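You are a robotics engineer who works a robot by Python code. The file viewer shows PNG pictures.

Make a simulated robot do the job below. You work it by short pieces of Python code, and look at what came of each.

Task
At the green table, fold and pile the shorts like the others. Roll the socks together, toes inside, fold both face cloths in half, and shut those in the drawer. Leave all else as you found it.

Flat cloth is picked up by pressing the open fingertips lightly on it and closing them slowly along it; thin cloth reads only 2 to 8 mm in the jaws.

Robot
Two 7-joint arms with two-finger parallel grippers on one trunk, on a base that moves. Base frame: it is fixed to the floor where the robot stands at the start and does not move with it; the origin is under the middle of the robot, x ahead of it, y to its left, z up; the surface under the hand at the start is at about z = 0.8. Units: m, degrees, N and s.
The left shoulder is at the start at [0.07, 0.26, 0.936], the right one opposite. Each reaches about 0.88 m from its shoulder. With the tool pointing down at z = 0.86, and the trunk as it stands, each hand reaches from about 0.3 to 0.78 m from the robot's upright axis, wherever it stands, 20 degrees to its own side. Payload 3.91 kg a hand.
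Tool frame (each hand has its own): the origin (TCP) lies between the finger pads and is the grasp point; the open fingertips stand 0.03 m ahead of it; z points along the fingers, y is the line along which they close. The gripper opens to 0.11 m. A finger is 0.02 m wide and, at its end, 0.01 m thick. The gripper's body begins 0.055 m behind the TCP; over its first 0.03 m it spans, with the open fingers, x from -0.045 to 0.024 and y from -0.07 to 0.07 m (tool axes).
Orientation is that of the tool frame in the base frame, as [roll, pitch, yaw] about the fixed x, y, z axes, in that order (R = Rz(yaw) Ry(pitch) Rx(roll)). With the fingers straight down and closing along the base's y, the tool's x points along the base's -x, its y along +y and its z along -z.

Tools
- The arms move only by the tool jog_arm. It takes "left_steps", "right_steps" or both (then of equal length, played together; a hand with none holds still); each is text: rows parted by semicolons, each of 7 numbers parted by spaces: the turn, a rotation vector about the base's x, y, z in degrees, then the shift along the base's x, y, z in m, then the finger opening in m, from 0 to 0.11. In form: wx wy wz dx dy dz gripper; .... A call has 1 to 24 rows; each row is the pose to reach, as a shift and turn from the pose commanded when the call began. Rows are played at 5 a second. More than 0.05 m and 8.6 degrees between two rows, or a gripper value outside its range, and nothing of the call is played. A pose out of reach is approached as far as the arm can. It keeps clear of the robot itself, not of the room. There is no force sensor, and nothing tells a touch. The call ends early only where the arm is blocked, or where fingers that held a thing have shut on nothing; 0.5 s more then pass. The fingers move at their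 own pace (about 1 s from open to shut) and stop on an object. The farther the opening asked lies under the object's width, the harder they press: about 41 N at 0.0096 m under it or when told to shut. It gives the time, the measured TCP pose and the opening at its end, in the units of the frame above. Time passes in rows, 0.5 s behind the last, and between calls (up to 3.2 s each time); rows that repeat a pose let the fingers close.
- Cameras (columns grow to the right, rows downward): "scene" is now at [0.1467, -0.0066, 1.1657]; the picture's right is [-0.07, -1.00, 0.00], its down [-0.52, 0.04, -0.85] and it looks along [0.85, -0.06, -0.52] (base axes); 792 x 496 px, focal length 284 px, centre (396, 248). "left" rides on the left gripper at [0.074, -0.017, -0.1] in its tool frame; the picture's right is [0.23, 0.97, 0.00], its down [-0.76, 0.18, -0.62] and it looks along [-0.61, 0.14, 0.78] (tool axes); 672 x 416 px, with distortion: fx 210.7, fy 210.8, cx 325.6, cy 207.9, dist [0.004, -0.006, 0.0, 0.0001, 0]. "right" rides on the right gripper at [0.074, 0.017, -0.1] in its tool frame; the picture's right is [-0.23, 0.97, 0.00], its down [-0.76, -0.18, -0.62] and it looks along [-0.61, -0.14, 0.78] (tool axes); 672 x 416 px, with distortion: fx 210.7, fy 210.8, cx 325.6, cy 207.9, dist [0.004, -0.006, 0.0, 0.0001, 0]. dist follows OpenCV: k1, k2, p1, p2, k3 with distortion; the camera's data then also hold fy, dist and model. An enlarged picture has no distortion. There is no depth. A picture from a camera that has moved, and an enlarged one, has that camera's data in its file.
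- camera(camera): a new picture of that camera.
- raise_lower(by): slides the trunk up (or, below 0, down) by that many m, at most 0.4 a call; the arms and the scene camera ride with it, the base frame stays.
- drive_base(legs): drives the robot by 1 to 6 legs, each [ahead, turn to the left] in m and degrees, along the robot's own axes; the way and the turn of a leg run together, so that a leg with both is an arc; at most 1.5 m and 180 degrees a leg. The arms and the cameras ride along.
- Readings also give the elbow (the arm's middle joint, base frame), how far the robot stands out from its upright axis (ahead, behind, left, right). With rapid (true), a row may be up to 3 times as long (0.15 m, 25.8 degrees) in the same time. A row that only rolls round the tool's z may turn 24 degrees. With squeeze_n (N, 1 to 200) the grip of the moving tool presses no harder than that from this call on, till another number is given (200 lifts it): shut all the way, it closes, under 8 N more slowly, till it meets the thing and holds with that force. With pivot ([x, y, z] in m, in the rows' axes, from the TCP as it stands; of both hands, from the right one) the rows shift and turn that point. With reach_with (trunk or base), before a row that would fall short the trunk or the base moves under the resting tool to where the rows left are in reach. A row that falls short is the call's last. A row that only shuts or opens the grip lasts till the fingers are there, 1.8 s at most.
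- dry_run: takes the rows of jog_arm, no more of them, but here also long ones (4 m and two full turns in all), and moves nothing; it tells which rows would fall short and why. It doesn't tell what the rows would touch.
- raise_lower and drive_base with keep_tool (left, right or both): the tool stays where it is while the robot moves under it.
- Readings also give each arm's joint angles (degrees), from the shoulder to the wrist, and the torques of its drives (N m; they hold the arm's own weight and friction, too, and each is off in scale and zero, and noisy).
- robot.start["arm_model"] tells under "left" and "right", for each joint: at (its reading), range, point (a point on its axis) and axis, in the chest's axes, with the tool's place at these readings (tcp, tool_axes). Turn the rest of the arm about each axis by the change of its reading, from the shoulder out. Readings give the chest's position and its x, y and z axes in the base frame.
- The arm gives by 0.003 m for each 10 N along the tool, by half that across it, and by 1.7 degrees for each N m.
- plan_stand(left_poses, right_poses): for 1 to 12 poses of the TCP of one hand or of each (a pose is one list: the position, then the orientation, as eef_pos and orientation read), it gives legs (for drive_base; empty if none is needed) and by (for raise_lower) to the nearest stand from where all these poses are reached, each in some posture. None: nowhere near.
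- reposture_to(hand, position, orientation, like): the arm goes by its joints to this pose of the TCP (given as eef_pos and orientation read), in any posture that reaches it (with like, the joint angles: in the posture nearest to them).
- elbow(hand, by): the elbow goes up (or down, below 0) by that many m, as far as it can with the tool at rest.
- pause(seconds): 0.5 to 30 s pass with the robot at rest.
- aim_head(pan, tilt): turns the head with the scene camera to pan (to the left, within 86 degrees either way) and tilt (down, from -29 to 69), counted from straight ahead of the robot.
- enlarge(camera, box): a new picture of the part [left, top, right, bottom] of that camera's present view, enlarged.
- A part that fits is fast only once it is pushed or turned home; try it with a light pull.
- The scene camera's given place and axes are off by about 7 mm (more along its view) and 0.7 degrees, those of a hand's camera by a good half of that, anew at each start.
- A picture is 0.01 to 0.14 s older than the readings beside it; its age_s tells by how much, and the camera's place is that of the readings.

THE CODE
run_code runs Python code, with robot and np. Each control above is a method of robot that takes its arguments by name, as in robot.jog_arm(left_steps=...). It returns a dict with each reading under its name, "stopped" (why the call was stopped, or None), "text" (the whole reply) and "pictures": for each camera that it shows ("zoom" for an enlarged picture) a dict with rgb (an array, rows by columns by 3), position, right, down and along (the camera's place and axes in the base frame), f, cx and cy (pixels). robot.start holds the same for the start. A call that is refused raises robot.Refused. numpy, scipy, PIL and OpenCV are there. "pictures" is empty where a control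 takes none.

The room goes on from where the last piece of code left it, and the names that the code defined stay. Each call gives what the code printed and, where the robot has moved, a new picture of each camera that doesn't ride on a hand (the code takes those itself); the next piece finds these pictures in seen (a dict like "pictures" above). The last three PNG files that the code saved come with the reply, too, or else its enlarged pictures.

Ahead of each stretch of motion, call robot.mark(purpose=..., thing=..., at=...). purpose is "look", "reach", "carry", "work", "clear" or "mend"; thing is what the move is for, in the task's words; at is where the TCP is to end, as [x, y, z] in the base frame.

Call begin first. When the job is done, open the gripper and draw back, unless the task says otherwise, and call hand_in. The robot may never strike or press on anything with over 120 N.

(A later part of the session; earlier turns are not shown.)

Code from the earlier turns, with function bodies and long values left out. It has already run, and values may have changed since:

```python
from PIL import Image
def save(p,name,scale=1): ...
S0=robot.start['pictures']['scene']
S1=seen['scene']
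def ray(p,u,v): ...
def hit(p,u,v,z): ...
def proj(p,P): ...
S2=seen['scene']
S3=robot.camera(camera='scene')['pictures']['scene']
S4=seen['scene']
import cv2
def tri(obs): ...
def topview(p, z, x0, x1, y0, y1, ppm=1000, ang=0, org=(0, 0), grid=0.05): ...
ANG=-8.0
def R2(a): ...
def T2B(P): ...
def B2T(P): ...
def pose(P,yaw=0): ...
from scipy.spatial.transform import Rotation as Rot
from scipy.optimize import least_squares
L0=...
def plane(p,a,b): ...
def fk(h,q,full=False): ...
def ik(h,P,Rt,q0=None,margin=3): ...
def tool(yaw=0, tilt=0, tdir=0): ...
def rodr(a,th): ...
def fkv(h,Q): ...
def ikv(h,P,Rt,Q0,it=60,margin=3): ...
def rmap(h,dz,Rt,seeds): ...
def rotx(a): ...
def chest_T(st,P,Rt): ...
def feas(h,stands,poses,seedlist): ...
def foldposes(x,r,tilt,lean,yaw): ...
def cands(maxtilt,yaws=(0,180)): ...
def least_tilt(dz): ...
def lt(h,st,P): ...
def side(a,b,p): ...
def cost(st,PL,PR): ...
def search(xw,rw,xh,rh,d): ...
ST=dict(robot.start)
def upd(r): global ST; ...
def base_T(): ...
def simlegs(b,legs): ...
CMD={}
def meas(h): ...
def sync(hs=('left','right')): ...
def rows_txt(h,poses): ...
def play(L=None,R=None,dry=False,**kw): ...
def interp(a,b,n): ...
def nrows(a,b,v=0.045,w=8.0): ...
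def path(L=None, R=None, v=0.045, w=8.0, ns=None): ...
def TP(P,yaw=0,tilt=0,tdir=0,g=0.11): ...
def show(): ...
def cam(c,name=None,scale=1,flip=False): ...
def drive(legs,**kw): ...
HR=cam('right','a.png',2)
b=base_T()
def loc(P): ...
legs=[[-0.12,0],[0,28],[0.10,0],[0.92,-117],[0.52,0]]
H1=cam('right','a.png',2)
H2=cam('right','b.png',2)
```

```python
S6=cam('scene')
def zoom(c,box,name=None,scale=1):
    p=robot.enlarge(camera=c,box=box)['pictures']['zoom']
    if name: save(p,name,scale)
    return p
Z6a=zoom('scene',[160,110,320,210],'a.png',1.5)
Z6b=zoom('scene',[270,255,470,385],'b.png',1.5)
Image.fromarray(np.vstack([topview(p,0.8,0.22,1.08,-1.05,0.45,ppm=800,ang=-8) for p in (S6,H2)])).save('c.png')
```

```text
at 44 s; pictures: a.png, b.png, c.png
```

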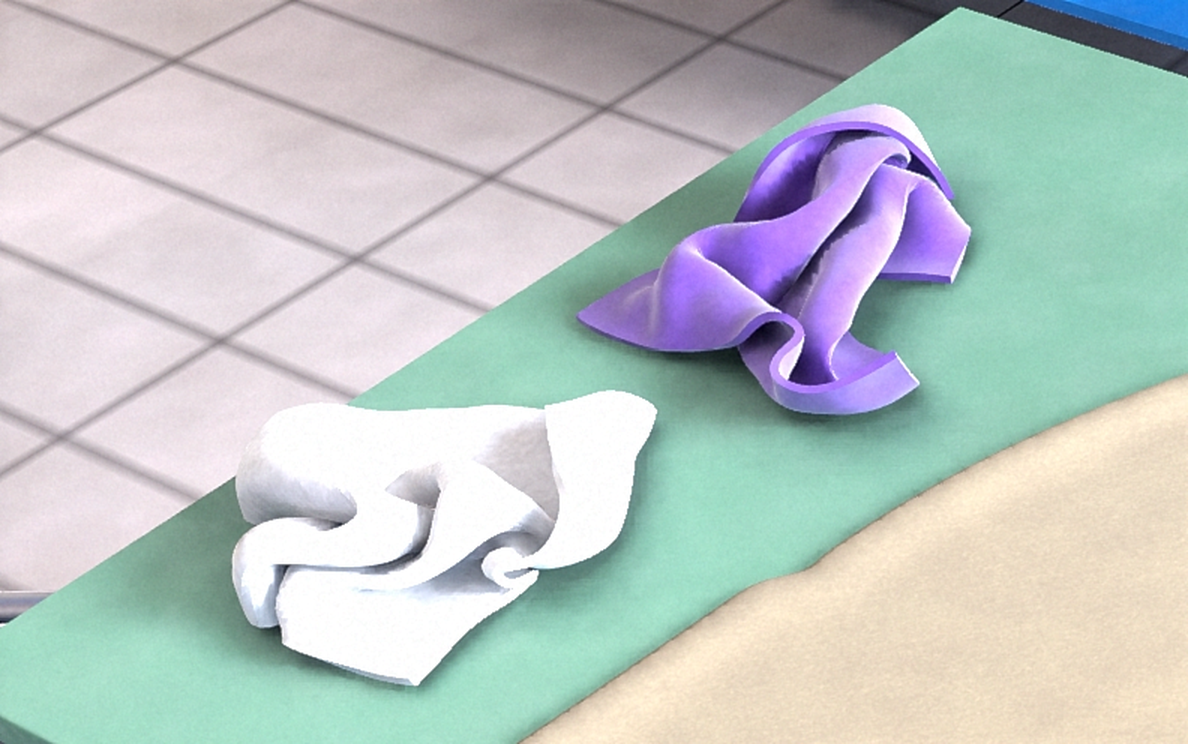

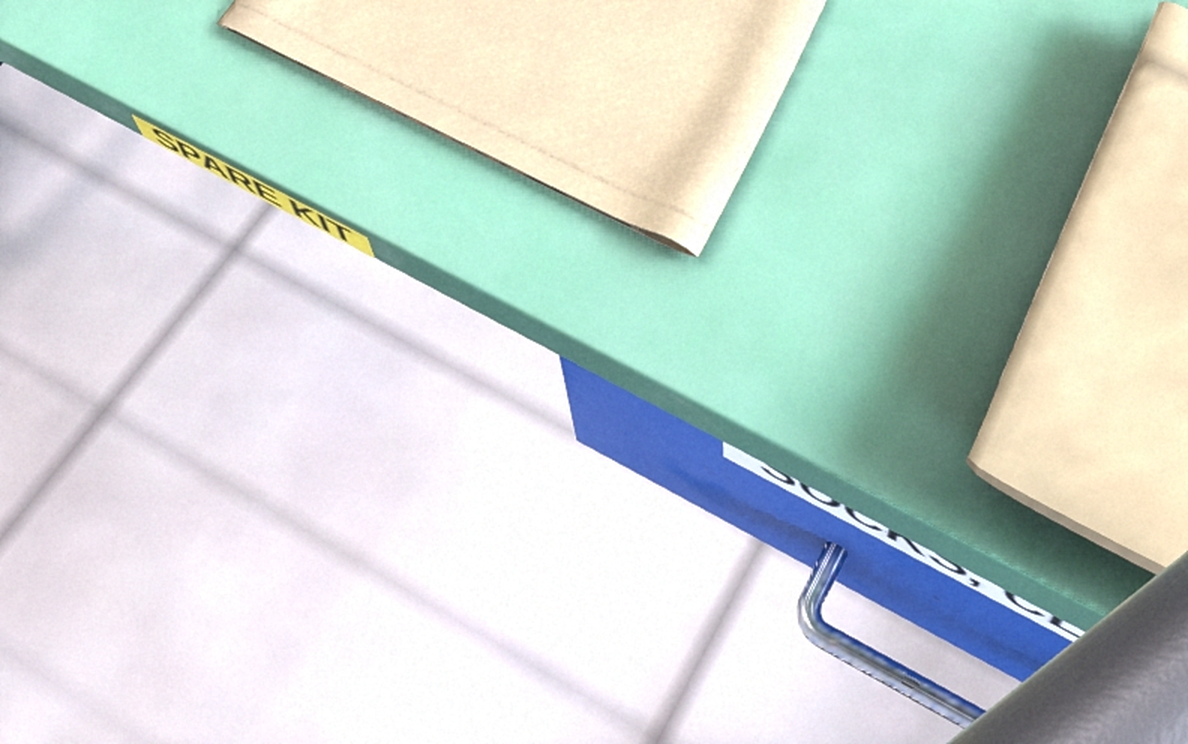

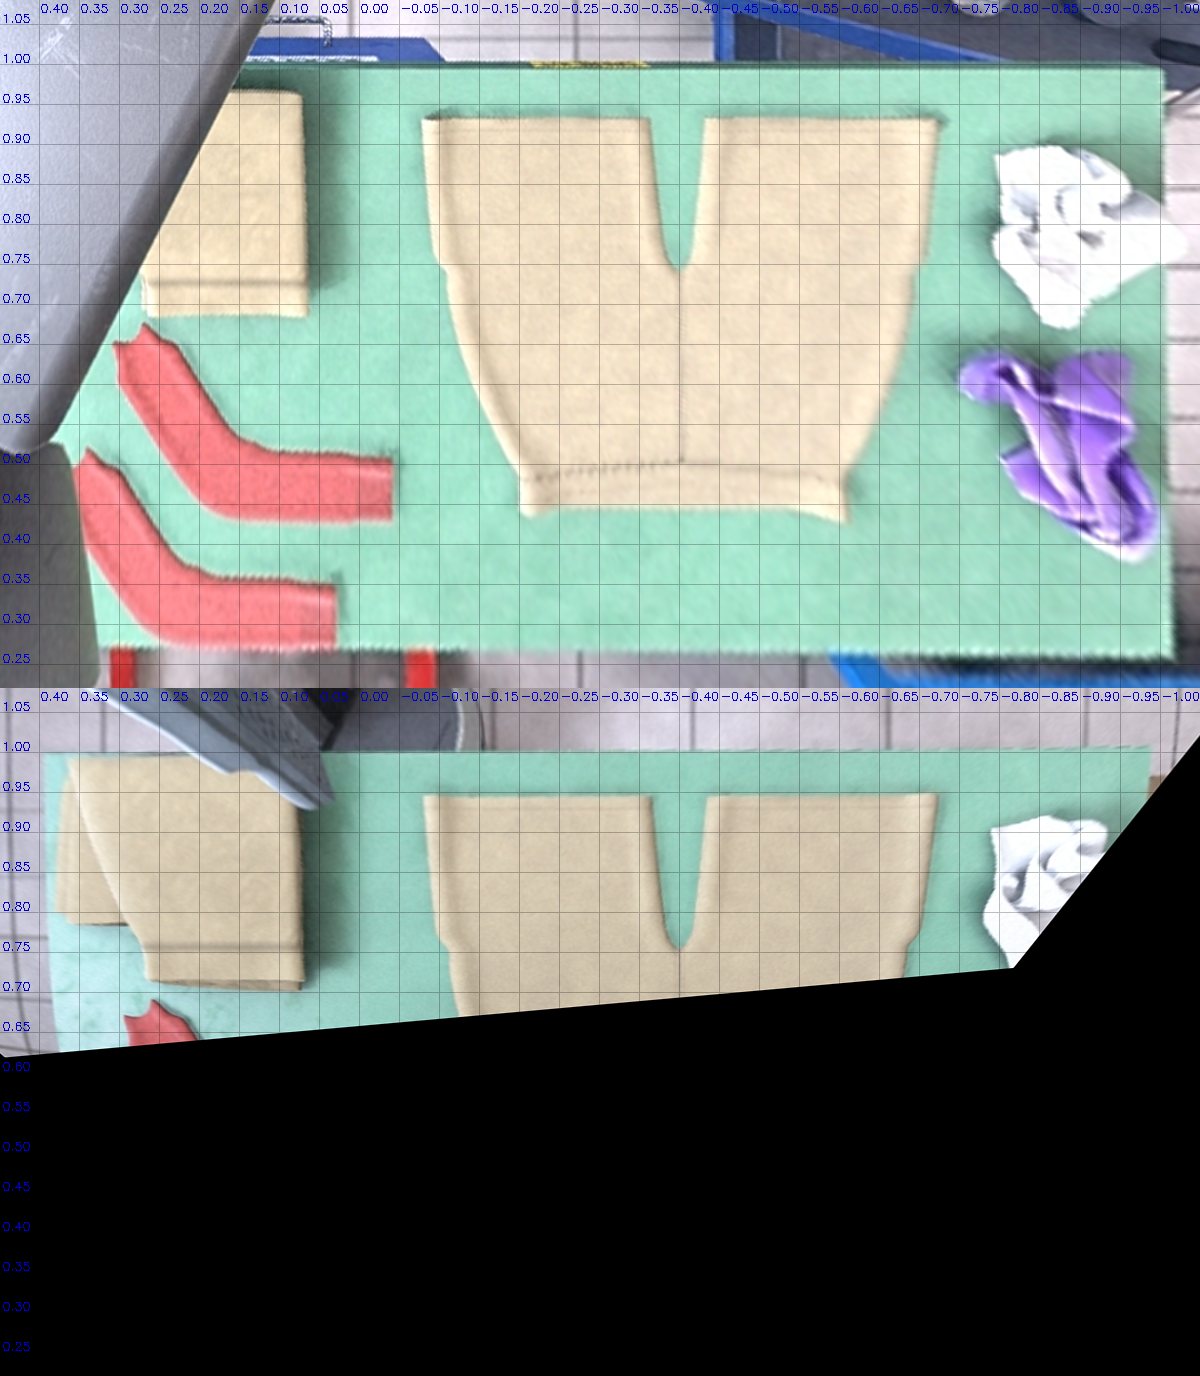

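```python
from scipy.ndimage import map_coordinates,gaussian_filter
L0['rgb']=None
def camfix(p,o):
    q=dict(p); A=np.stack([p['right'],p['down'],p['along']],1)
    U,_,Vt=np.linalg.svd(A);A=U@Vt
    q['position']=p['position']+A@o[3:6]; A=A@Rot.from_rotvec(o[:3]).as_matrix()
    q['right'],q['down'],q['along']=A.T; return q
def green(rgb):
    f=rgb.astype(float); return (f[...,1]-f[...,0])/(f.sum(-1)/3+20)-0.5*np.maximum(0,f[...,2]-f[...,1])/(f.sum(-1)/3+20)*4
def edges3(tp):
    x0,x1,y0,y1,an,z,th=tp; Rm=R2(an)
    C=np.array([[x0,y0,z],[x1,y0,z],[x1,y1,z],[x0,y1,z]])@Rm.T
    N=np.array([[0,-1,0],[1,0,0],[0,1,0],[-1,0,0]])@Rm.T
    return [(C[i],C[(i+1)%4],N[i]) for i in range(4)]
def edge_for(p,tp,k):
    a,b,n=edges3(tp)[k]
    if (p['position']-a)@n>0: a=a-[0,0,tp[6]];b=b-[0,0,tp[6]]
    return a,b,n
def find_edges(p,tp,rad=7):
    G=gaussian_filter(green(p['rgb']),0.7);H,W=G.shape;out=[]
    for k in range(4):
        a,b,n=edge_for(p,tp,k)
        if (p['position']-a)@n>-0.03: continue   # only clean silhouettes
        for t in np.linspace(0.03,0.97,60):
            P=a+t*(b-a)
            if (P-p['position'])@p['along']<0.1: continue
            u=proj(p,P);d=proj(p,P+(b-a)*0.01)-u;d/=np.linalg.norm(d);m=np.array([-d[1],d[0]])
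            if m@(proj(p,P+n*0.01)-u)<0:m=-m
            s=np.arange(-rad,rad+.01,.25);pts=u+s[:,None]*m
            if pts.min()<2 or pts[:,0].max()>W-2 or pts[:,1].max()>H-2: continue
            g=map_coordinates(G,[pts[:,1]-.5,pts[:,0]-.5],order=1)
            hi,lo=g[:6].mean(),g[-6:].mean()
            if hi<0.12 or abs(lo)>0.06: continue
            i=np.argmax(g<(hi+lo)/2);ss=s[i-1]+.25*(g[i-1]-(hi+lo)/2)/(g[i-1]-g[i])
            out.append((k,*(u+ss*m)))
    return np.array(out)
views=[('scene',p) for p in (S0,S1,S2,S3,S4,S6)]+[('right',p) for p in (H1,H2,HR)]
tp=np.array([0.28,1.0,-0.995,0.40,-8,0.797,0.025]);OFF={c:np.zeros(6) for c in ('scene','left','right')}
def calib(views,extra=None,iters=3):
    global tp,OFF
    for it in range(iters):
        E=[find_edges(camfix(p,OFF[c]),tp,7 if it==0 else 5) for c,p in views]
        def f(x):
            t=np.r_[x[:6],0.025];O={'scene':x[6:12],'left':x[12:18],'right':x[18:24]};r=[]
            for (c,p),e in zip(views,E):
                q=camfix(p,O[c])
                for k in range(4):
                    if len(e)==0 or (e[:,0]==k).sum()==0: continue
                    a,b,n=edge_for(q,t,k);nn=np.cross(a-q['position'],b-q['position']);nn/=np.linalg.norm(nn)
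                    ee=e[e[:,0]==k];D=q['along']+np.outer((ee[:,1]-q['cx'])/q['f'],q['right'])+np.outer((ee[:,2]-q['cy'])/q['f'],q['down'])
                    r.append((D@nn)*q['f']/np.hypot(nn@q['right'],nn@q['down'])/np.sqrt(len(ee))/0.35)
            for c,s in (('scene',1),('left',.55),('right',.55)):
                r.append(O[c][:3]/np.radians(0.5*s));r.append(O[c][3:]/(np.array([.005,.005,.008])*s))
            if extra: r.append(extra(t,O))
            return np.concatenate(r)
        x0=np.r_[tp[:6],OFF['scene'],OFF['left'],OFF['right']]
        s=least_squares(f,x0,loss='soft_l1',x_scale=0.01);x=s.x
        tp=np.r_[x[:6],0.025];OFF={'scene':x[6:12],'left':x[12:18],'right':x[18:24]}
    sd=np.sqrt(np.diag(np.linalg.inv(s.jac.T@s.jac)))
    print([len(e) for e in E],'cost',round(s.cost,1));print('table',tp.round(4),'sd',sd[:6].round(4))
    for c in OFF: print(c,np.degrees(OFF[c][:3]).round(2),(OFF[c][3:]*1000).round(1))
calib(views)
Image.fromarray(np.vstack([topview(camfix(p,OFF['scene']),tp[5],0.22,1.08,-1.05,0.45,ppm=800,ang=-8) for p in (S6,S3)])).save('c.png')
```

```text
[14, 7, 54, 66, 28, 0, 0, 1, 36] cost 7.9
table [ 0.2897  0.9909 -0.9806  0.4007 -7.7884  0.8076  0.025 ] sd [0.0058 0.0033 0.0063 0.0024 0.1846 0.006 ]
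scene [-0.51 -0.06 -0.15] [-1.4 -5.3 -3.6]
left [ 0. -0. -0.] [-0.  0.  0.]
right [ 0.3   0.02 -0.01] [ 0.1 -2.5 -1.1]
at 44 s; pictures: c.png
```

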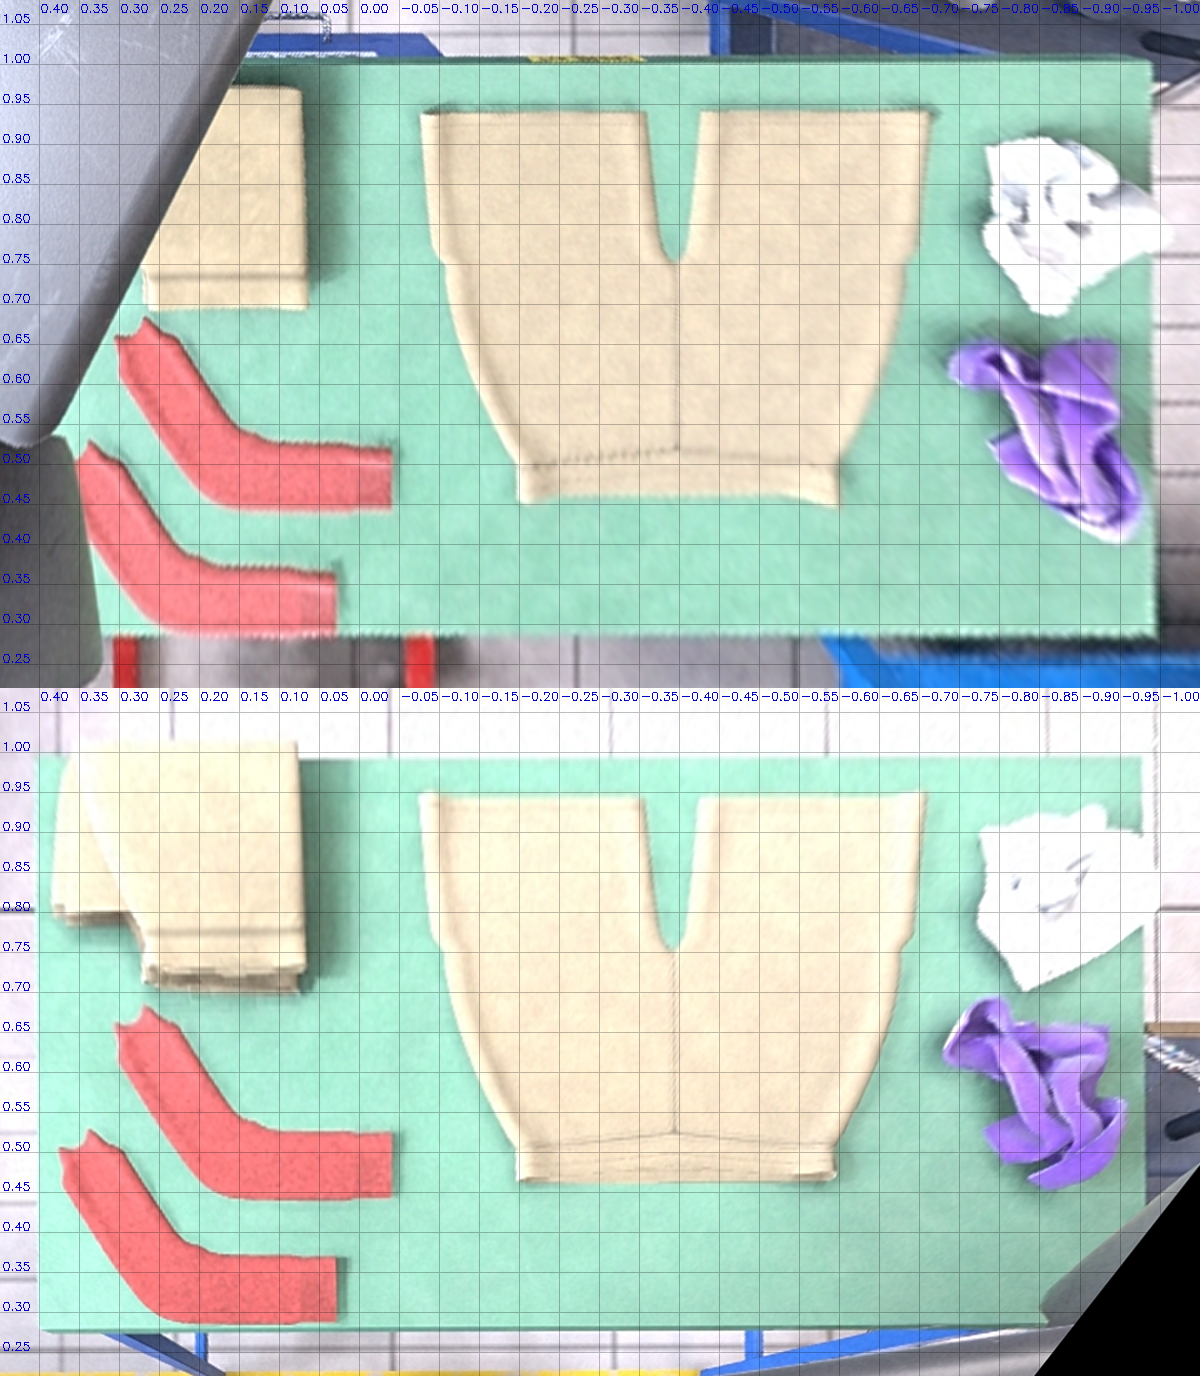

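```python
import inspect
def find_edges(p,tp,rad=7):
    G=gaussian_filter(green(p['rgb']),0.7);H,W=G.shape;out=[]
    F=p['rgb'].astype(float);G=gaussian_filter(F[...,1]-F[...,0],0.7)
    for k in range(4):
        a,b,n=edge_for(p,tp,k)
        if (p['position']-a)@n>-0.03: continue
        for t in np.linspace(0.03,0.97,60):
            P=a+t*(b-a)
            if (P-p['position'])@p['along']<0.1: continue
            u=proj(p,P);d=proj(p,P+(b-a)*0.01)-u;d/=np.linalg.norm(d);m=np.array([-d[1],d[0]])
            if m@(proj(p,P+n*0.01)-u)<0:m=-m
            s=np.arange(-rad,rad+.01,.25);pts=u+s[:,None]*m
            if pts.min()<2 or pts[:,0].max()>W-2 or pts[:,1].max()>H-2: continue
            g=map_coordinates(G,[pts[:,1]-.5,pts[:,0]-.5],order=1)
            hi,lo=g[:6].mean(),g[-6:].mean()
            if hi<25 or not -22<lo<10 or g[:6].std()>4: continue
            i=np.argmax(g<(hi+lo)/2);ss=s[i-1]+.25*(g[i-1]-(hi+lo)/2)/(g[i-1]-g[i])
            out.append((k,*(u+ss*m)))
    return np.array(out)
calib(views)
Zf=zoom('scene',[300,60,420,135])
im=Zf['rgb'].copy()
P,R=meas('right')
for o,col in ((np.zeros(6),(255,0,0)),(OFF['scene'],(0,255,0))):
    for sx in (-.01,.01):
        for sy in (-.065,-.055,.055,.065):
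            u=proj(camfix(Zf,o),P+R@[sx,sy,0.03]); cv2.circle(im,tuple(np.round(u).astype(int)),2,col,-1)
Image.fromarray(im).resize((1584,992)).save('a.png')
```

```text
[47, 13, 76, 134, 67, 60, 15, 62, 43] cost 14.6
table [ 0.2865  0.992  -0.9891  0.4027 -7.8887  0.7973  0.025 ] sd [0.0025 0.0021 0.0033 0.0019 0.1119 0.0043]
scene [-0.55  0.23 -0.11] [-6.2  1.3  1.5]
left [ 0. -0. -0.] [ 0. -0. -0.]
right [0.57 0.14 0.38] [ 0.9  0.3 -7.1]
at 44 s; pictures: a.png
```

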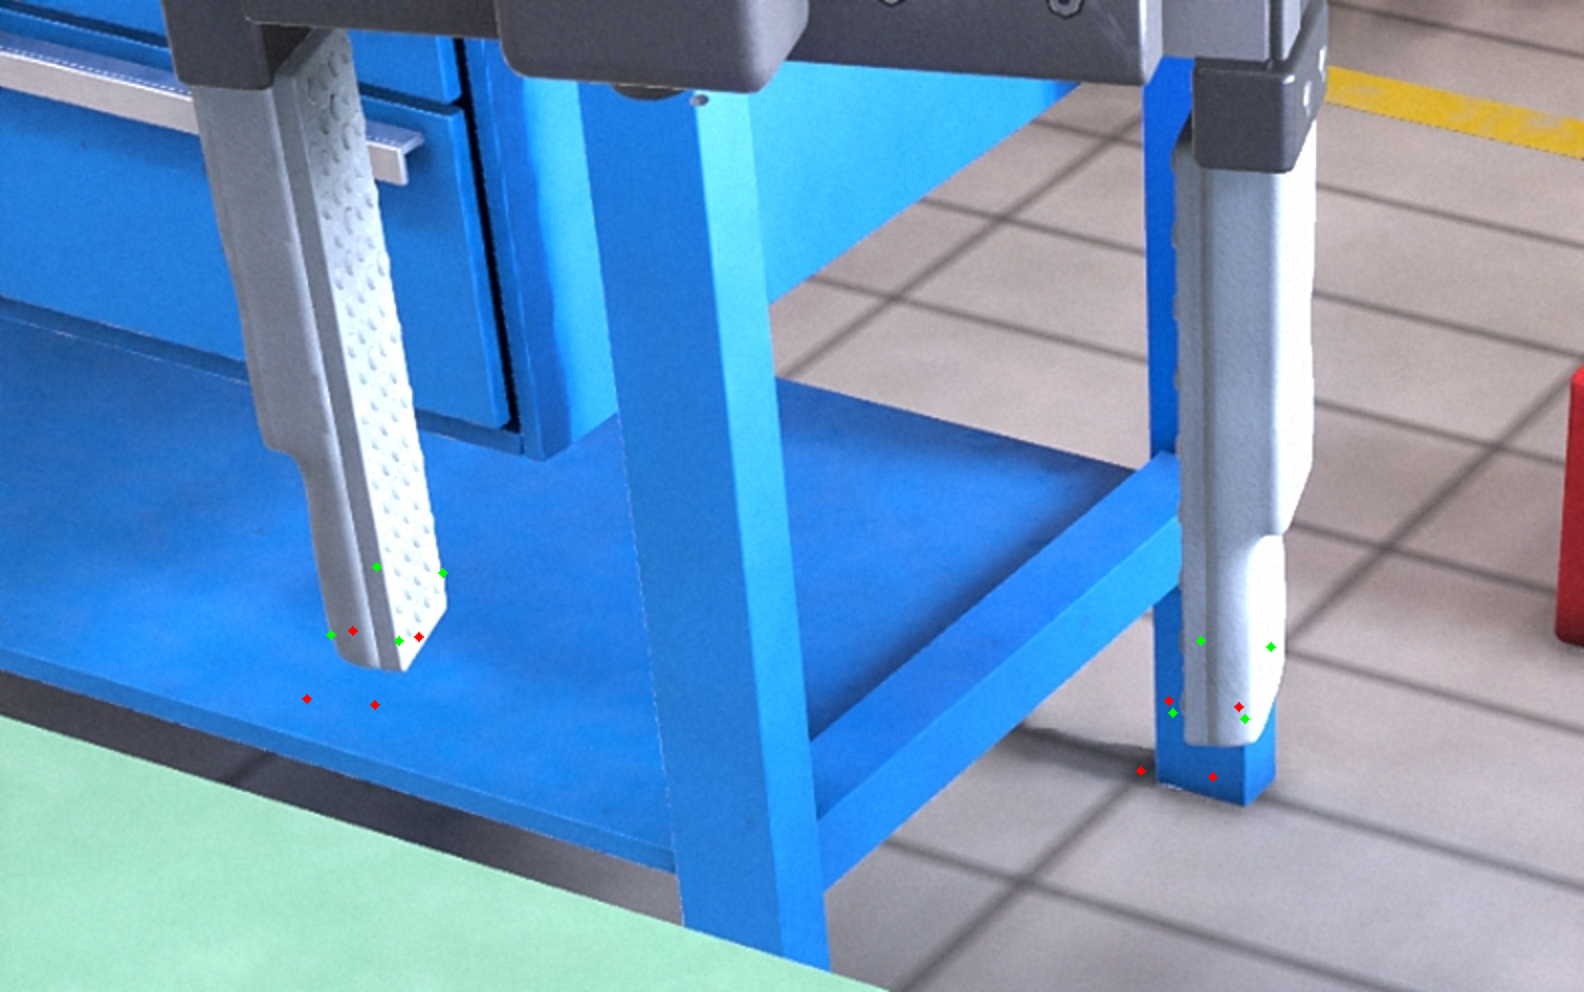

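```python
tips={}
def tipcorners(h,w=None):
    P,R=meas(h);w=(ST[h+'_width'] if w is None else w)/2
    return {(sx,sy):P+R@[sx*.01,sy*w,0.03] for sx in (-1,1) for sy in (-1,1)}
tc=tipcorners('right')
print({k:(2*proj(Zf,v)).round() for k,v in tc.items()})
ims=[]
for h in ('left','right'):
    Zh=zoom(h,[200,120,460,230]);tips[h]=(Zh,tipcorners(h));im=Zh['rgb'].copy()
    for k,v in tips[h][1].items():
        u=proj(Zh,v);print(h,k,(u*2).round());cv2.circle(im,tuple(np.round(u).astype(int)),2,(255,0,0),-1)
    ims.append(im);print(im.shape)
im=np.vstack(ims);Image.fromarray(im).resize((im.shape[1]*2,im.shape[0]*2),Image.LANCZOS).save('a.png')
```

```text
{(-1, -1): array([373., 703.]), (-1, 1): array([1140.,  770.]), (1, -1): array([418., 636.]), (1, 1): array([1168.,  700.])}
left (-1, -1) [240. 407.]
left (-1, 1) [988. 553.]
left (1, -1) [240. 270.]
left (1, 1) [1047.  441.]
(416, 672, 3)
right (-1, -1) [306. 558.]
right (-1, 1) [1059.  411.]
right (1, -1) [246. 446.]
right (1, 1) [1060.  273.]
(416, 672, 3)
at 44 s; pictures: a.png
```

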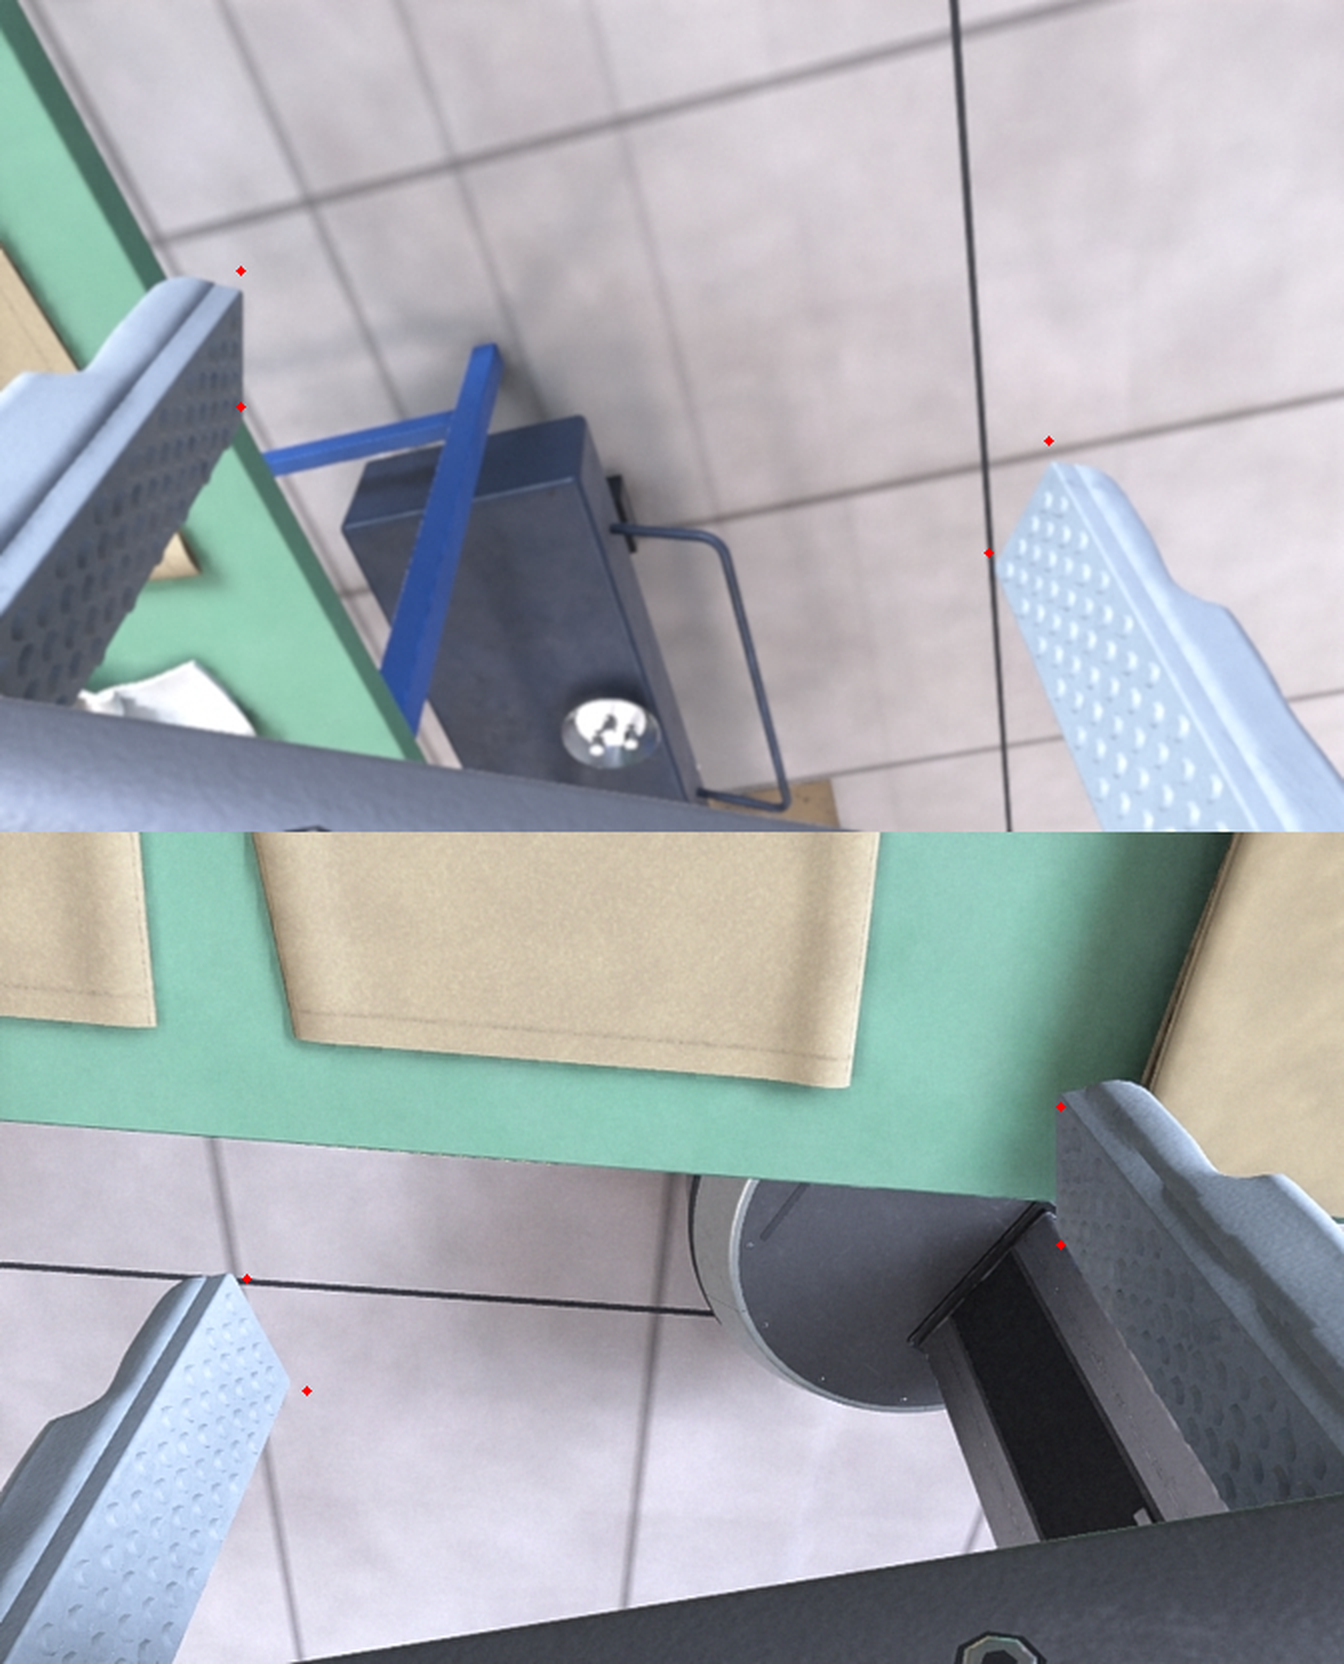

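```python
PTS=[('scene',Zf,tc[k],np.array(uv)/2,3.) for k,uv in (((-1,-1),(402,670)),((1,-1),(446,607)),((-1,1),(1186,743)))]
PTS+=[('left',tips['left'][0],tips['left'][1][k],np.array(uv)/2,1.5) for k,uv in (((1,-1),(243,292)),((-1,1),(996,574)),((1,1),(1053,463)))]
PTS+=[('right',tips['right'][0],tips['right'][1][k],np.array(uv)/2,1.5) for k,uv in (((1,-1),(232,441)),((-1,-1),(289,551)),((1,1),(1056,264)))]
def extra(t,O): return np.concatenate([(proj(camfix(p,O[c]),X)-uv)/s for c,p,X,uv,s in PTS])
calib(views,extra); print(extra(tp,OFF).round(1))
ZT=tp[5]
def F(c,p): return camfix(p,OFF[c])
def tv(c,p,x0,x1,y0,y1,ppm=1000,z=None,grid=0.05):
    # as the robot sees it from the far side: up = -x', left = -y'
    z=ZT if z is None else z
    im=topview(F(c,p),z,x0,x1,y0,y1,ppm=ppm,ang=ANG,grid=0)[::-1,::-1].copy();H,W=im.shape[:2];ov=im.copy()
    if grid:
        for gx in np.arange(np.ceil(x0/grid)*grid,x1,grid):
            r=int((gx-x0)*ppm);cv2.line(ov,(0,r),(W,r),(0,0,0),1)
            for m in (im,ov):cv2.putText(m,'%.2f'%gx,(2,r-2),0,0.4,(0,0,220),1)
        for gy in np.arange(np.ceil(y0/grid)*grid,y1,grid):
            r=int((gy-y0)*ppm);cv2.line(ov,(r,0),(r,H),(0,0,0),1)
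            for m in (im,ov):cv2.putText(m,'%.2f'%gy,(r+1,12),0,0.4,(0,0,220),1)
    return cv2.addWeighted(im,.8,ov,.2,0)
def out(ims,name='a.png',h=True):
    ims=ims if isinstance(ims,list) else [ims]
    Image.fromarray(np.hstack(ims) if h else np.vstack(ims)).save(name)
out([tv('scene',S6,0.42,1.02,-0.78,-0.02),tv('scene',S3,0.42,1.02,-0.78,-0.02)])
def chk(h,st,poses,q0=None):
    q=np.array(ST[h+'_joint angles'] if q0 is None else q0,float)[None]
    for P,Rt in poses:
        a,b=chest_T(st,P,Rt);q,e,an=ikv(h,a[None],b[None],q);print('  ',h,np.round(P,2),q[0].round(0),round(e[0]*1000,1),round(an[0],1))
    return q[0]
def fp(x,r,ph,lean,yaw,tilt=0,td=180): return ([x,-0.395-r*np.cos(np.radians(ph)),0.83+0.65*r*np.sin(np.radians(ph))],rotx(-lean)@tool(yaw,tilt,td))
for sx,sy in ((1.17,-0.10),(1.15,-0.07)):
  for hd,phs in ((243,(0,45,80)),(200,(80,135,180))):
    st=(sx,sy,hd,1.09);print(st)
    chk('right',st,[fp(0.495,0.18,ph,ph/6,0) for ph in phs]);chk('left',st,[fp(0.92,0.295,ph,ph/6,180) for ph in phs],q0=[130,19,-130,80,-60,45,80])
```

```text
[48, 15, 77, 133, 67, 61, 16, 65, 42] cost 41.8
table [ 0.2866  0.9925 -0.9863  0.4031 -7.8988  0.8005  0.025 ] sd [0.0024 0.0021 0.0032 0.0017 0.1103 0.0013]
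scene [-0.66  0.21 -0.12] [-6.5 -3.3  0.9]
left [ 0.07 -0.02 -0.04] [-0.6 -2.9  0.8]
right [0.81 0.07 0.37] [ 3.8  4.4 -5.7]
[  0.2  -0.5   0.2  -1.4  -1.5  -0.7   0.    0.1  -0.6  -0.2   0.5  -0.1
   0.4  -0.7   1.1  -0.9 -15.8   0.9]
(1.17, -0.1, 243, 1.09)
   right [ 0.5  -0.57  0.83] [  94.   10. -144.   19.  -65.   53.   -5.] 23.1 4.7
   right [ 0.5  -0.52  0.91] [ 105.   27. -114.   40.  -81.   24.  -13.] 0.0 0.0
   right [ 0.5  -0.43  0.95] [ 112.   52. -105.   78.  -81.   13.    0.] 0.0 0.0
   left [ 0.92 -0.69  0.83] [ 104.   -9. -133.   55.  -58.   37.   96.] 0.0 0.0
   left [ 0.92 -0.6   0.97] [ 122.   -7. -117.   78.  -69.   30.  111.] 0.0 0.0
   left [ 0.92 -0.45  1.02] [ 132.  -13. -100.   97.  -75.   29.  136.] 0.0 0.0
(1.17, -0.1, 200, 1.09)
   right [ 0.5  -0.43  0.95] [ 105.  -20. -144.   25.  -34.   57.   12.] 25.1 8.6
   right [ 0.5  -0.27  0.91] [ 109.    8. -124.   61.  -45.   35.   -2.] 0.0 0.0
   right [ 0.5  -0.22  0.83] [ 100.   21. -120.   73.  -35.   23.   -6.] 0.0 0.0
   left [ 0.92 -0.45  1.02] [ 167.    6. -144.  140.  -26.   29.  169.] 56.3 12.7
   left [ 0.92 -0.19  0.97] [123. -18. -89. 103. -81.  42. 169.] 76.5 29.2
   left [ 0.92 -0.1   0.83] [ 100.  -20. -101.  101.  -81.   22.  169.] 77.0 34.3
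(1.15, -0.07, 243, 1.09)
   right [ 0.5  -0.57  0.83] [  99.   12. -144.   34.  -54.   48.   10.] 31.3 6.2
   right [ 0.5  -0.52  0.91] [ 110.   21. -137.   47.  -63.   40.    3.] 0.0 0.0
   right [ 0.5  -0.43  0.95] [ 121.   45. -125.   81.  -67.   21.   10.] 0.0 0.0
   left [ 0.92 -0.69  0.83] [ 104.   -7. -136.   52.  -58.   39.   92.] 0.0 0.0
   left [ 0.92 -0.6   0.97] [ 121.   -3. -119.   78.  -69.   30.  107.] 0.0 0.0
   left [ 0.92 -0.45  1.02] [ 131.   -8. -102.  100.  -75.   28.  134.] 0.0 0.0
(1.15, -0.07, 200, 1.09)
   right [ 0.5  -0.43  0.95] [ 107.  -20. -144.   31.  -26.   54.   21.] 30.6 10.1
   right [ 0.5  -0.27  0.91] [ 113.    3. -135.   65.  -29.   37.   12.] 0.0 0.0
   right [ 0.5  -0.22  0.83] [ 105.   15. -134.   77.  -21.   23.    7.] 0.0 0.0
   left [ 0.92 -0.45  1.02] [ 160.   21. -141.  141.  -49.   31.  169.] 8.3 2.3
   left [ 0.92 -0.19  0.97] [ 134.  -19. -100.  110.  -81.   49.  169.] 66.6 22.7
   left [ 0.92 -0.1   0.83] [ 102.  -20. -103.  104.  -81.   26.  169.] 77.9 34.1
at 44 s; pictures: a.png
```

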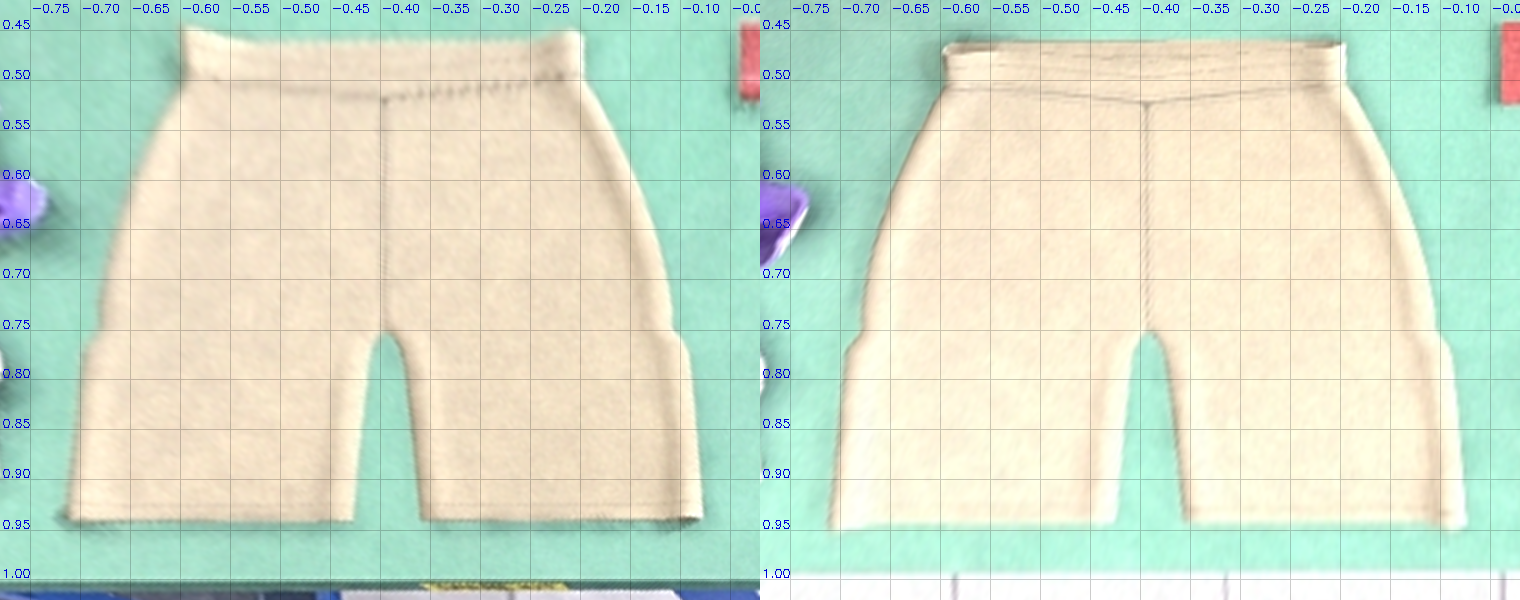

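```python
def extra(t,O): return np.concatenate([np.tile((proj(camfix(p,O[c]),X)-uv)/s/4,16) for c,p,X,uv,s in PTS])
OFF['right']=np.zeros(6);calib(views,extra); print([(proj(F(c,p),X)-uv).round(1) for c,p,X,uv,s in PTS])
ZT=tp[5];YC=-0.395;CZ=1.13
def fposes(phs,leanW,leanH,yawH,tiltW=0):
    W=[([0.49,YC-0.18*np.cos(np.radians(p)),0.83+0.7*0.18*np.sin(np.radians(p))],rotx(-leanW*p/180)@tool(0,tiltW,180)) for p in phs]
    H=[([0.915,YC-0.295*np.cos(np.radians(p)),0.83+0.7*0.295*np.sin(np.radians(p))],rotx(-leanH*p/180)@tool(yawH)) for p in phs]
    return W,H
def feas2(h,stands,poses):
    s=[[115,20,-125,70,-55,35,0]]
    return feas(h,stands,poses,s).max(1)
stA=[(x,y,hd,CZ) for x in (1.14,1.17,1.2) for y in np.arange(-0.3,-0.04,0.05) for hd in (225,235,245,255)]
stB=[(x,y,hd,CZ) for x in np.arange(1.14,1.33,0.03) for y in np.arange(-0.1,0.16,0.05) for hd in range(195,246,10)]
for tw in (0,15):
  for mid in (80,110):
    W,H=fposes([0,40,mid],20,20,0,tw);eA=np.maximum(feas2('right',stA,W),feas2('left',stA,H))
    W,H=fposes([mid,145,180],20,20,0,tw);eB=np.maximum(feas2('right',stB,W),feas2('left',stB,H))
    print('tilt',tw,'mid',mid)
    print(' A',[np.round(stA[i][:3],2).tolist() for i in np.where(eA<0.003)[0]],eA.min().round(3))
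    print(' B',[np.round(stB[i][:3],2).tolist() for i in np.where(eB<0.003)[0]],eB.min().round(3),stB[eB.argmin()])
```

```text
[48, 15, 77, 132, 67, 60, 15, 61, 43] cost 23.8
table [ 0.2879  0.9927 -0.9887  0.4026 -7.8518  0.8011  0.025 ] sd [0.0026 0.0021 0.0032 0.0016 0.1086 0.0013]
scene [-0.62  0.22 -0.14] [-6.6 -3.  -0.1]
left [ 0.07 -0.02 -0.04] [-0.6 -2.9  0.8]
right [0.69 0.65 0.47] [-0.7  2.6  2.1]
[array([1.8, 0.8]), array([ 1.7, -2. ]), array([-4.2,  0. ]), array([0. , 0.2]), array([-0.8, -0.3]), array([ 0.7, -0.1]), array([-0.5,  0.2]), array([2. , 2.6]), array([-1.4, -2. ])]
tilt 0 mid 80
 A [[1.14, -0.3, 225.0], [1.14, -0.25, 225.0], [1.14, -0.25, 235.0], [1.14, -0.2, 235.0], [1.14, -0.2, 245.0], [1.14, -0.15, 245.0], [1.17, -0.3, 225.0], [1.17, -0.25, 225.0], [1.17, -0.25, 235.0], [1.17, -0.2, 235.0], [1.17, -0.15, 245.0], [1.2, -0.3, 225.0]] 0.0
 B [] 0.071 (np.float64(1.14), np.float64(0.15), 245, 1.13)
tilt 0 mid 110
 A [] 0.027
 B [] 0.029 (np.float64(1.14), np.float64(0.15), 235, 1.13)
tilt 15 mid 80
 A [[1.14, -0.3, 225.0], [1.14, -0.25, 225.0], [1.14, -0.25, 235.0], [1.14, -0.2, 225.0], [1.14, -0.2, 235.0], [1.14, -0.2, 245.0], [1.14, -0.15, 235.0], [1.14, -0.15, 245.0], [1.14, -0.1, 245.0], [1.17, -0.3, 225.0], [1.17, -0.25, 225.0], [1.17, -0.25, 235.0], [1.17, -0.2, 235.0], [1.17, -0.15, 235.0], [1.17, -0.15, 245.0], [1.17, -0.1, 245.0], [1.2, -0.3, 225.0], [1.2, -0.25, 225.0], [1.2, -0.2, 235.0]] 0.0
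 B [] 0.062 (np.float64(1.14), np.float64(0.15), 245, 1.13)
tilt 15 mid 110
 A [] 0.027
 B [] 0.029 (np.float64(1.14), np.float64(0.15), 235, 1.13)
at 44 s; pictures: none, as the robot has not moved
```

```python
LT=least_tilt(-0.28)
def cfg(ph): 
    c=np.cos(np.radians(ph));return (0.915,YC-0.295*c),(0.495,YC-0.18*c)
hs=np.arange(180,261,5)
for x in (1.14,1.19,1.24):
    print('x',x,'headings 180..260; phases 0,60,90,120,180')
    for y in np.arange(-0.25,0.16,0.05):
        print('%5.2f'%y,' | '.join(''.join({0:'0',15:'1',30:'3',45:'4',99:'.'}[cost((x,y,h),*cfg(ph))] for h in hs) for ph in (0,60,90,120,180)))
```

```text
x 1.14 headings 180..260; phases 0,60,90,120,180
-0.25 ..443311000000001 | 44311100000000011 | 331110000011133.. | 101111333........ | .................
-0.20 ....4331110000001 | .4431110000000001 | 43311100000011133 | 11000111133...... | .................
-0.15 ......43311100001 | ...43311000000001 | .4331100000000113 | 31110000111333... | .................
-0.10 .......4331110011 | ....4333110000001 | ..431110000000011 | 433110000011133.. | 31111113.........
-0.05 .........44311113 | ......43331100001 | ...43311100000001 | .4331100000011133 | 31110111133......
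-0.00 ..........4433133 | .......4333110001 | ....4333111000001 | ..433110000000113 | 43311000111333...
 0.05 ............44334 | .........44311111 | ......43331100001 | ...44311100000011 | .43311100011133..
 0.10 .............44.. | ...........433313 | .......4433111001 | ....4433111000001 | ..433311000011133
 0.15 ................. | ............44333 | ..........4331111 | ......44331110001 | ...44331110000113
x 1.19 headings 180..260; phases 0,60,90,120,180
-0.25 ...44331110000013 | .4331110000000133 | 43111000001133... | 1110113.......... | .................
-0.20 .....443311000111 | ..443311100000111 | 4331100000011134. | 3111001113....... | .................
-0.15 .......4331110113 | ...44331110000011 | .4431110000001133 | 431110001113..... | .................
-0.10 .........43311133 | .....443311100013 | ..443311100000133 | 44331100001133... | .................
-0.05 ..........4333133 | .......4331111111 | ...44333110000111 | ..43311100001134. | 433110111........
-0.00 ...........443334 | .........43311113 | ......43311110011 | ..443311100001133 | .43311001113.....
 0.05 .............444. | ..........4333313 | .......4433111013 | ....4333111000133 | ..433311001133...
 0.10 ................. | ...........443333 | .........43311111 | ......43311110111 | ...4331111001133.
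 0.15 ................. | ..............444 | ...........433313 | .......4433111111 | ....4333311001133
x 1.24 headings 180..260; phases 0,60,90,120,180
-0.25 ....4433111100133 | ..433331100001134 | 43331110011133... | ................. | .................
-0.20 ......44331110133 | ....4331111001133 | .44331110001134.. | 43311111......... | .................
-0.15 ........433311134 | ......43111101133 | ..443331100013334 | 44331110113...... | .................
-0.10 ..........4333334 | .......4331111133 | ....4333110001134 | .443311101113.... | .................
-0.05 ..........4433344 | ........433111133 | ......43311101133 | ...433311001134.. | ...31............
-0.00 .............444. | ..........4333134 | .......4331111133 | ....4333111013334 | .443331111.......
 0.05 ................. | ...........433334 | ........443311133 | ......44311101134 | ....433111113....
 0.10 ................. | .............4444 | ..........4333133 | .......4333111133 | ....44331111133..
 0.15 ................. | ...............4. | ...........443334 | .........43331133 | ......4431111133.
at 44 s; pictures: none, as the robot has not moved
```

```python
robot.mark(purpose='reach',thing='shorts',at=list(T2B([0.49,-0.577,0.9])))
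t0=ST['time_s']
r=drive([[0.375,1.5]]); print(base_T(),ST['time_s']-t0)
def lift(by,**kw):
    r=upd(robot.raise_lower(by=by,**kw)); sync(); return r
r=lift(-0.15); show()
def spin(h,goal,dyaw,n):
    # rows from the commanded pose to goal, turning about z by dyaw (may be over 180)
    P0,R0,g0=CMD[h];rest=Rot.from_matrix(goal[1]@(R2(dyaw)@R0).T).as_rotvec()
    return [[P0+(goal[0]-P0)*t,Rot.from_rotvec(rest*t).as_matrix()@R2(dyaw*t)@R0,g0+(goal[2]-g0)*t] for t in np.arange(1,n+1)/n]
def yawT(h): 
    x=B2T(CMD[h][1][:,0]);return np.degrees(np.arctan2(-x[1],-x[0]))
print(yawT('left'),yawT('right'))
gL=TP([0.915,-0.70,0.90],0,g=0.05);gR=TP([0.49,-0.583,0.90],0,8,215,g=0.05)
Lr=spin('left',gL,-(yawT('left')%360),22);Rr=spin('right',gR,-yawT('right'),22)
print(play(Lr+interp(gL,TP([0.915,-0.70,0.83],0,g=0.05),2),Rr+interp(gR,TP([0.49,-0.583,0.83],0,8,215,g=0.05),2),dry=True))
```

```text
[   1.16372994   -0.14373895 -114.5       ] 3.0999999999999943
left T [ 1.1668 -0.7781  1.117 ] err mm [0. 0. 0.] w 0.11 q [135.6, 19.4, -132.4, 80.6, -74.9, 45.6, 141.0]
right T [ 0.6611 -0.5563  1.1039] err mm [0. 0. 0.] w 0.11 q [135.9, 19.3, -138.8, 80.1, -69.2, 47.0, 5.6]
base [   1.164   -0.144 -114.5  ] chest z 1.1356
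-114.70000000000002 20.300000000000008
left hand would fall short: row 17, 18, 19, 20, 21, 22, 23, 24 (row 17: joint 5, 7 at its end (1 is at the shoulder); short by 0.007 m and 151.0 degrees; another posture of the arm reaches the last pose; with reach_with the robot looks for a place from which the rows are in reach)
at 50 s; pictures: scene
```

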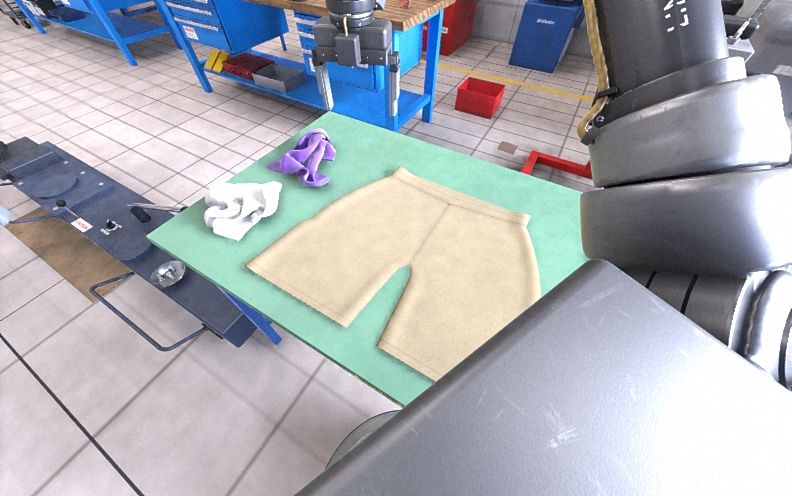

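```python
def rows_txt(h,poses):
    P0,R0,_=CMD[h];prev=np.zeros(3);o=[]
    for P,R,g in poses:
        w=Rot.from_matrix(R@R0.T).as_rotvec(degrees=True);n=np.linalg.norm(w)
        if n>1e-6:
            w2=w-w/n*360
            if np.linalg.norm(w2-prev)<np.linalg.norm(w-prev): w=w2
        prev=w;o.append('%.3f %.3f %.3f %.5f %.5f %.5f %.4f'%(*w,*(P-P0),g))
    return '; '.join(o)
t=play(Lr+interp(gL,TP([0.915,-0.70,0.83],0,g=0.05),2),Rr+interp(gR,TP([0.49,-0.583,0.83],0,8,215,g=0.05),2),dry=True);print(t)
if 'fall short:' not in t:
    robot.mark(purpose='reach',thing='shorts: waist corner and hem corner',at=list(gR[0]))
    play(Lr,Rr,rapid=True);show()
    HL=cam('left');HR=cam('right');out([HL['rgb'],HR['rgb']],'a.png')
    out([tv('left',HL,0.80,1.05,-0.85,-0.55,ppm=2000,grid=0.02),tv('right',HR,0.40,0.65,-0.72,-0.42,ppm=2000,grid=0.02)],'b.png')
```

```text
every row is in reach
left T [ 0.915  -0.7008  0.8991] err mm [-0.1 -0.8 -0.9] w 0.0496 q [107.5, -11.1, -128.1, 60.0, -60.8, 35.0, -80.9]
right T [ 0.4897 -0.5831  0.8999] err mm [-0.3 -0.1 -0.1] w 0.05 q [104.2, 28.2, -128.6, 51.5, -67.3, 22.7, 0.8]
base [   1.164   -0.144 -114.5  ] chest z 1.1357
at 55 s; pictures: scene, a.png, b.png
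```

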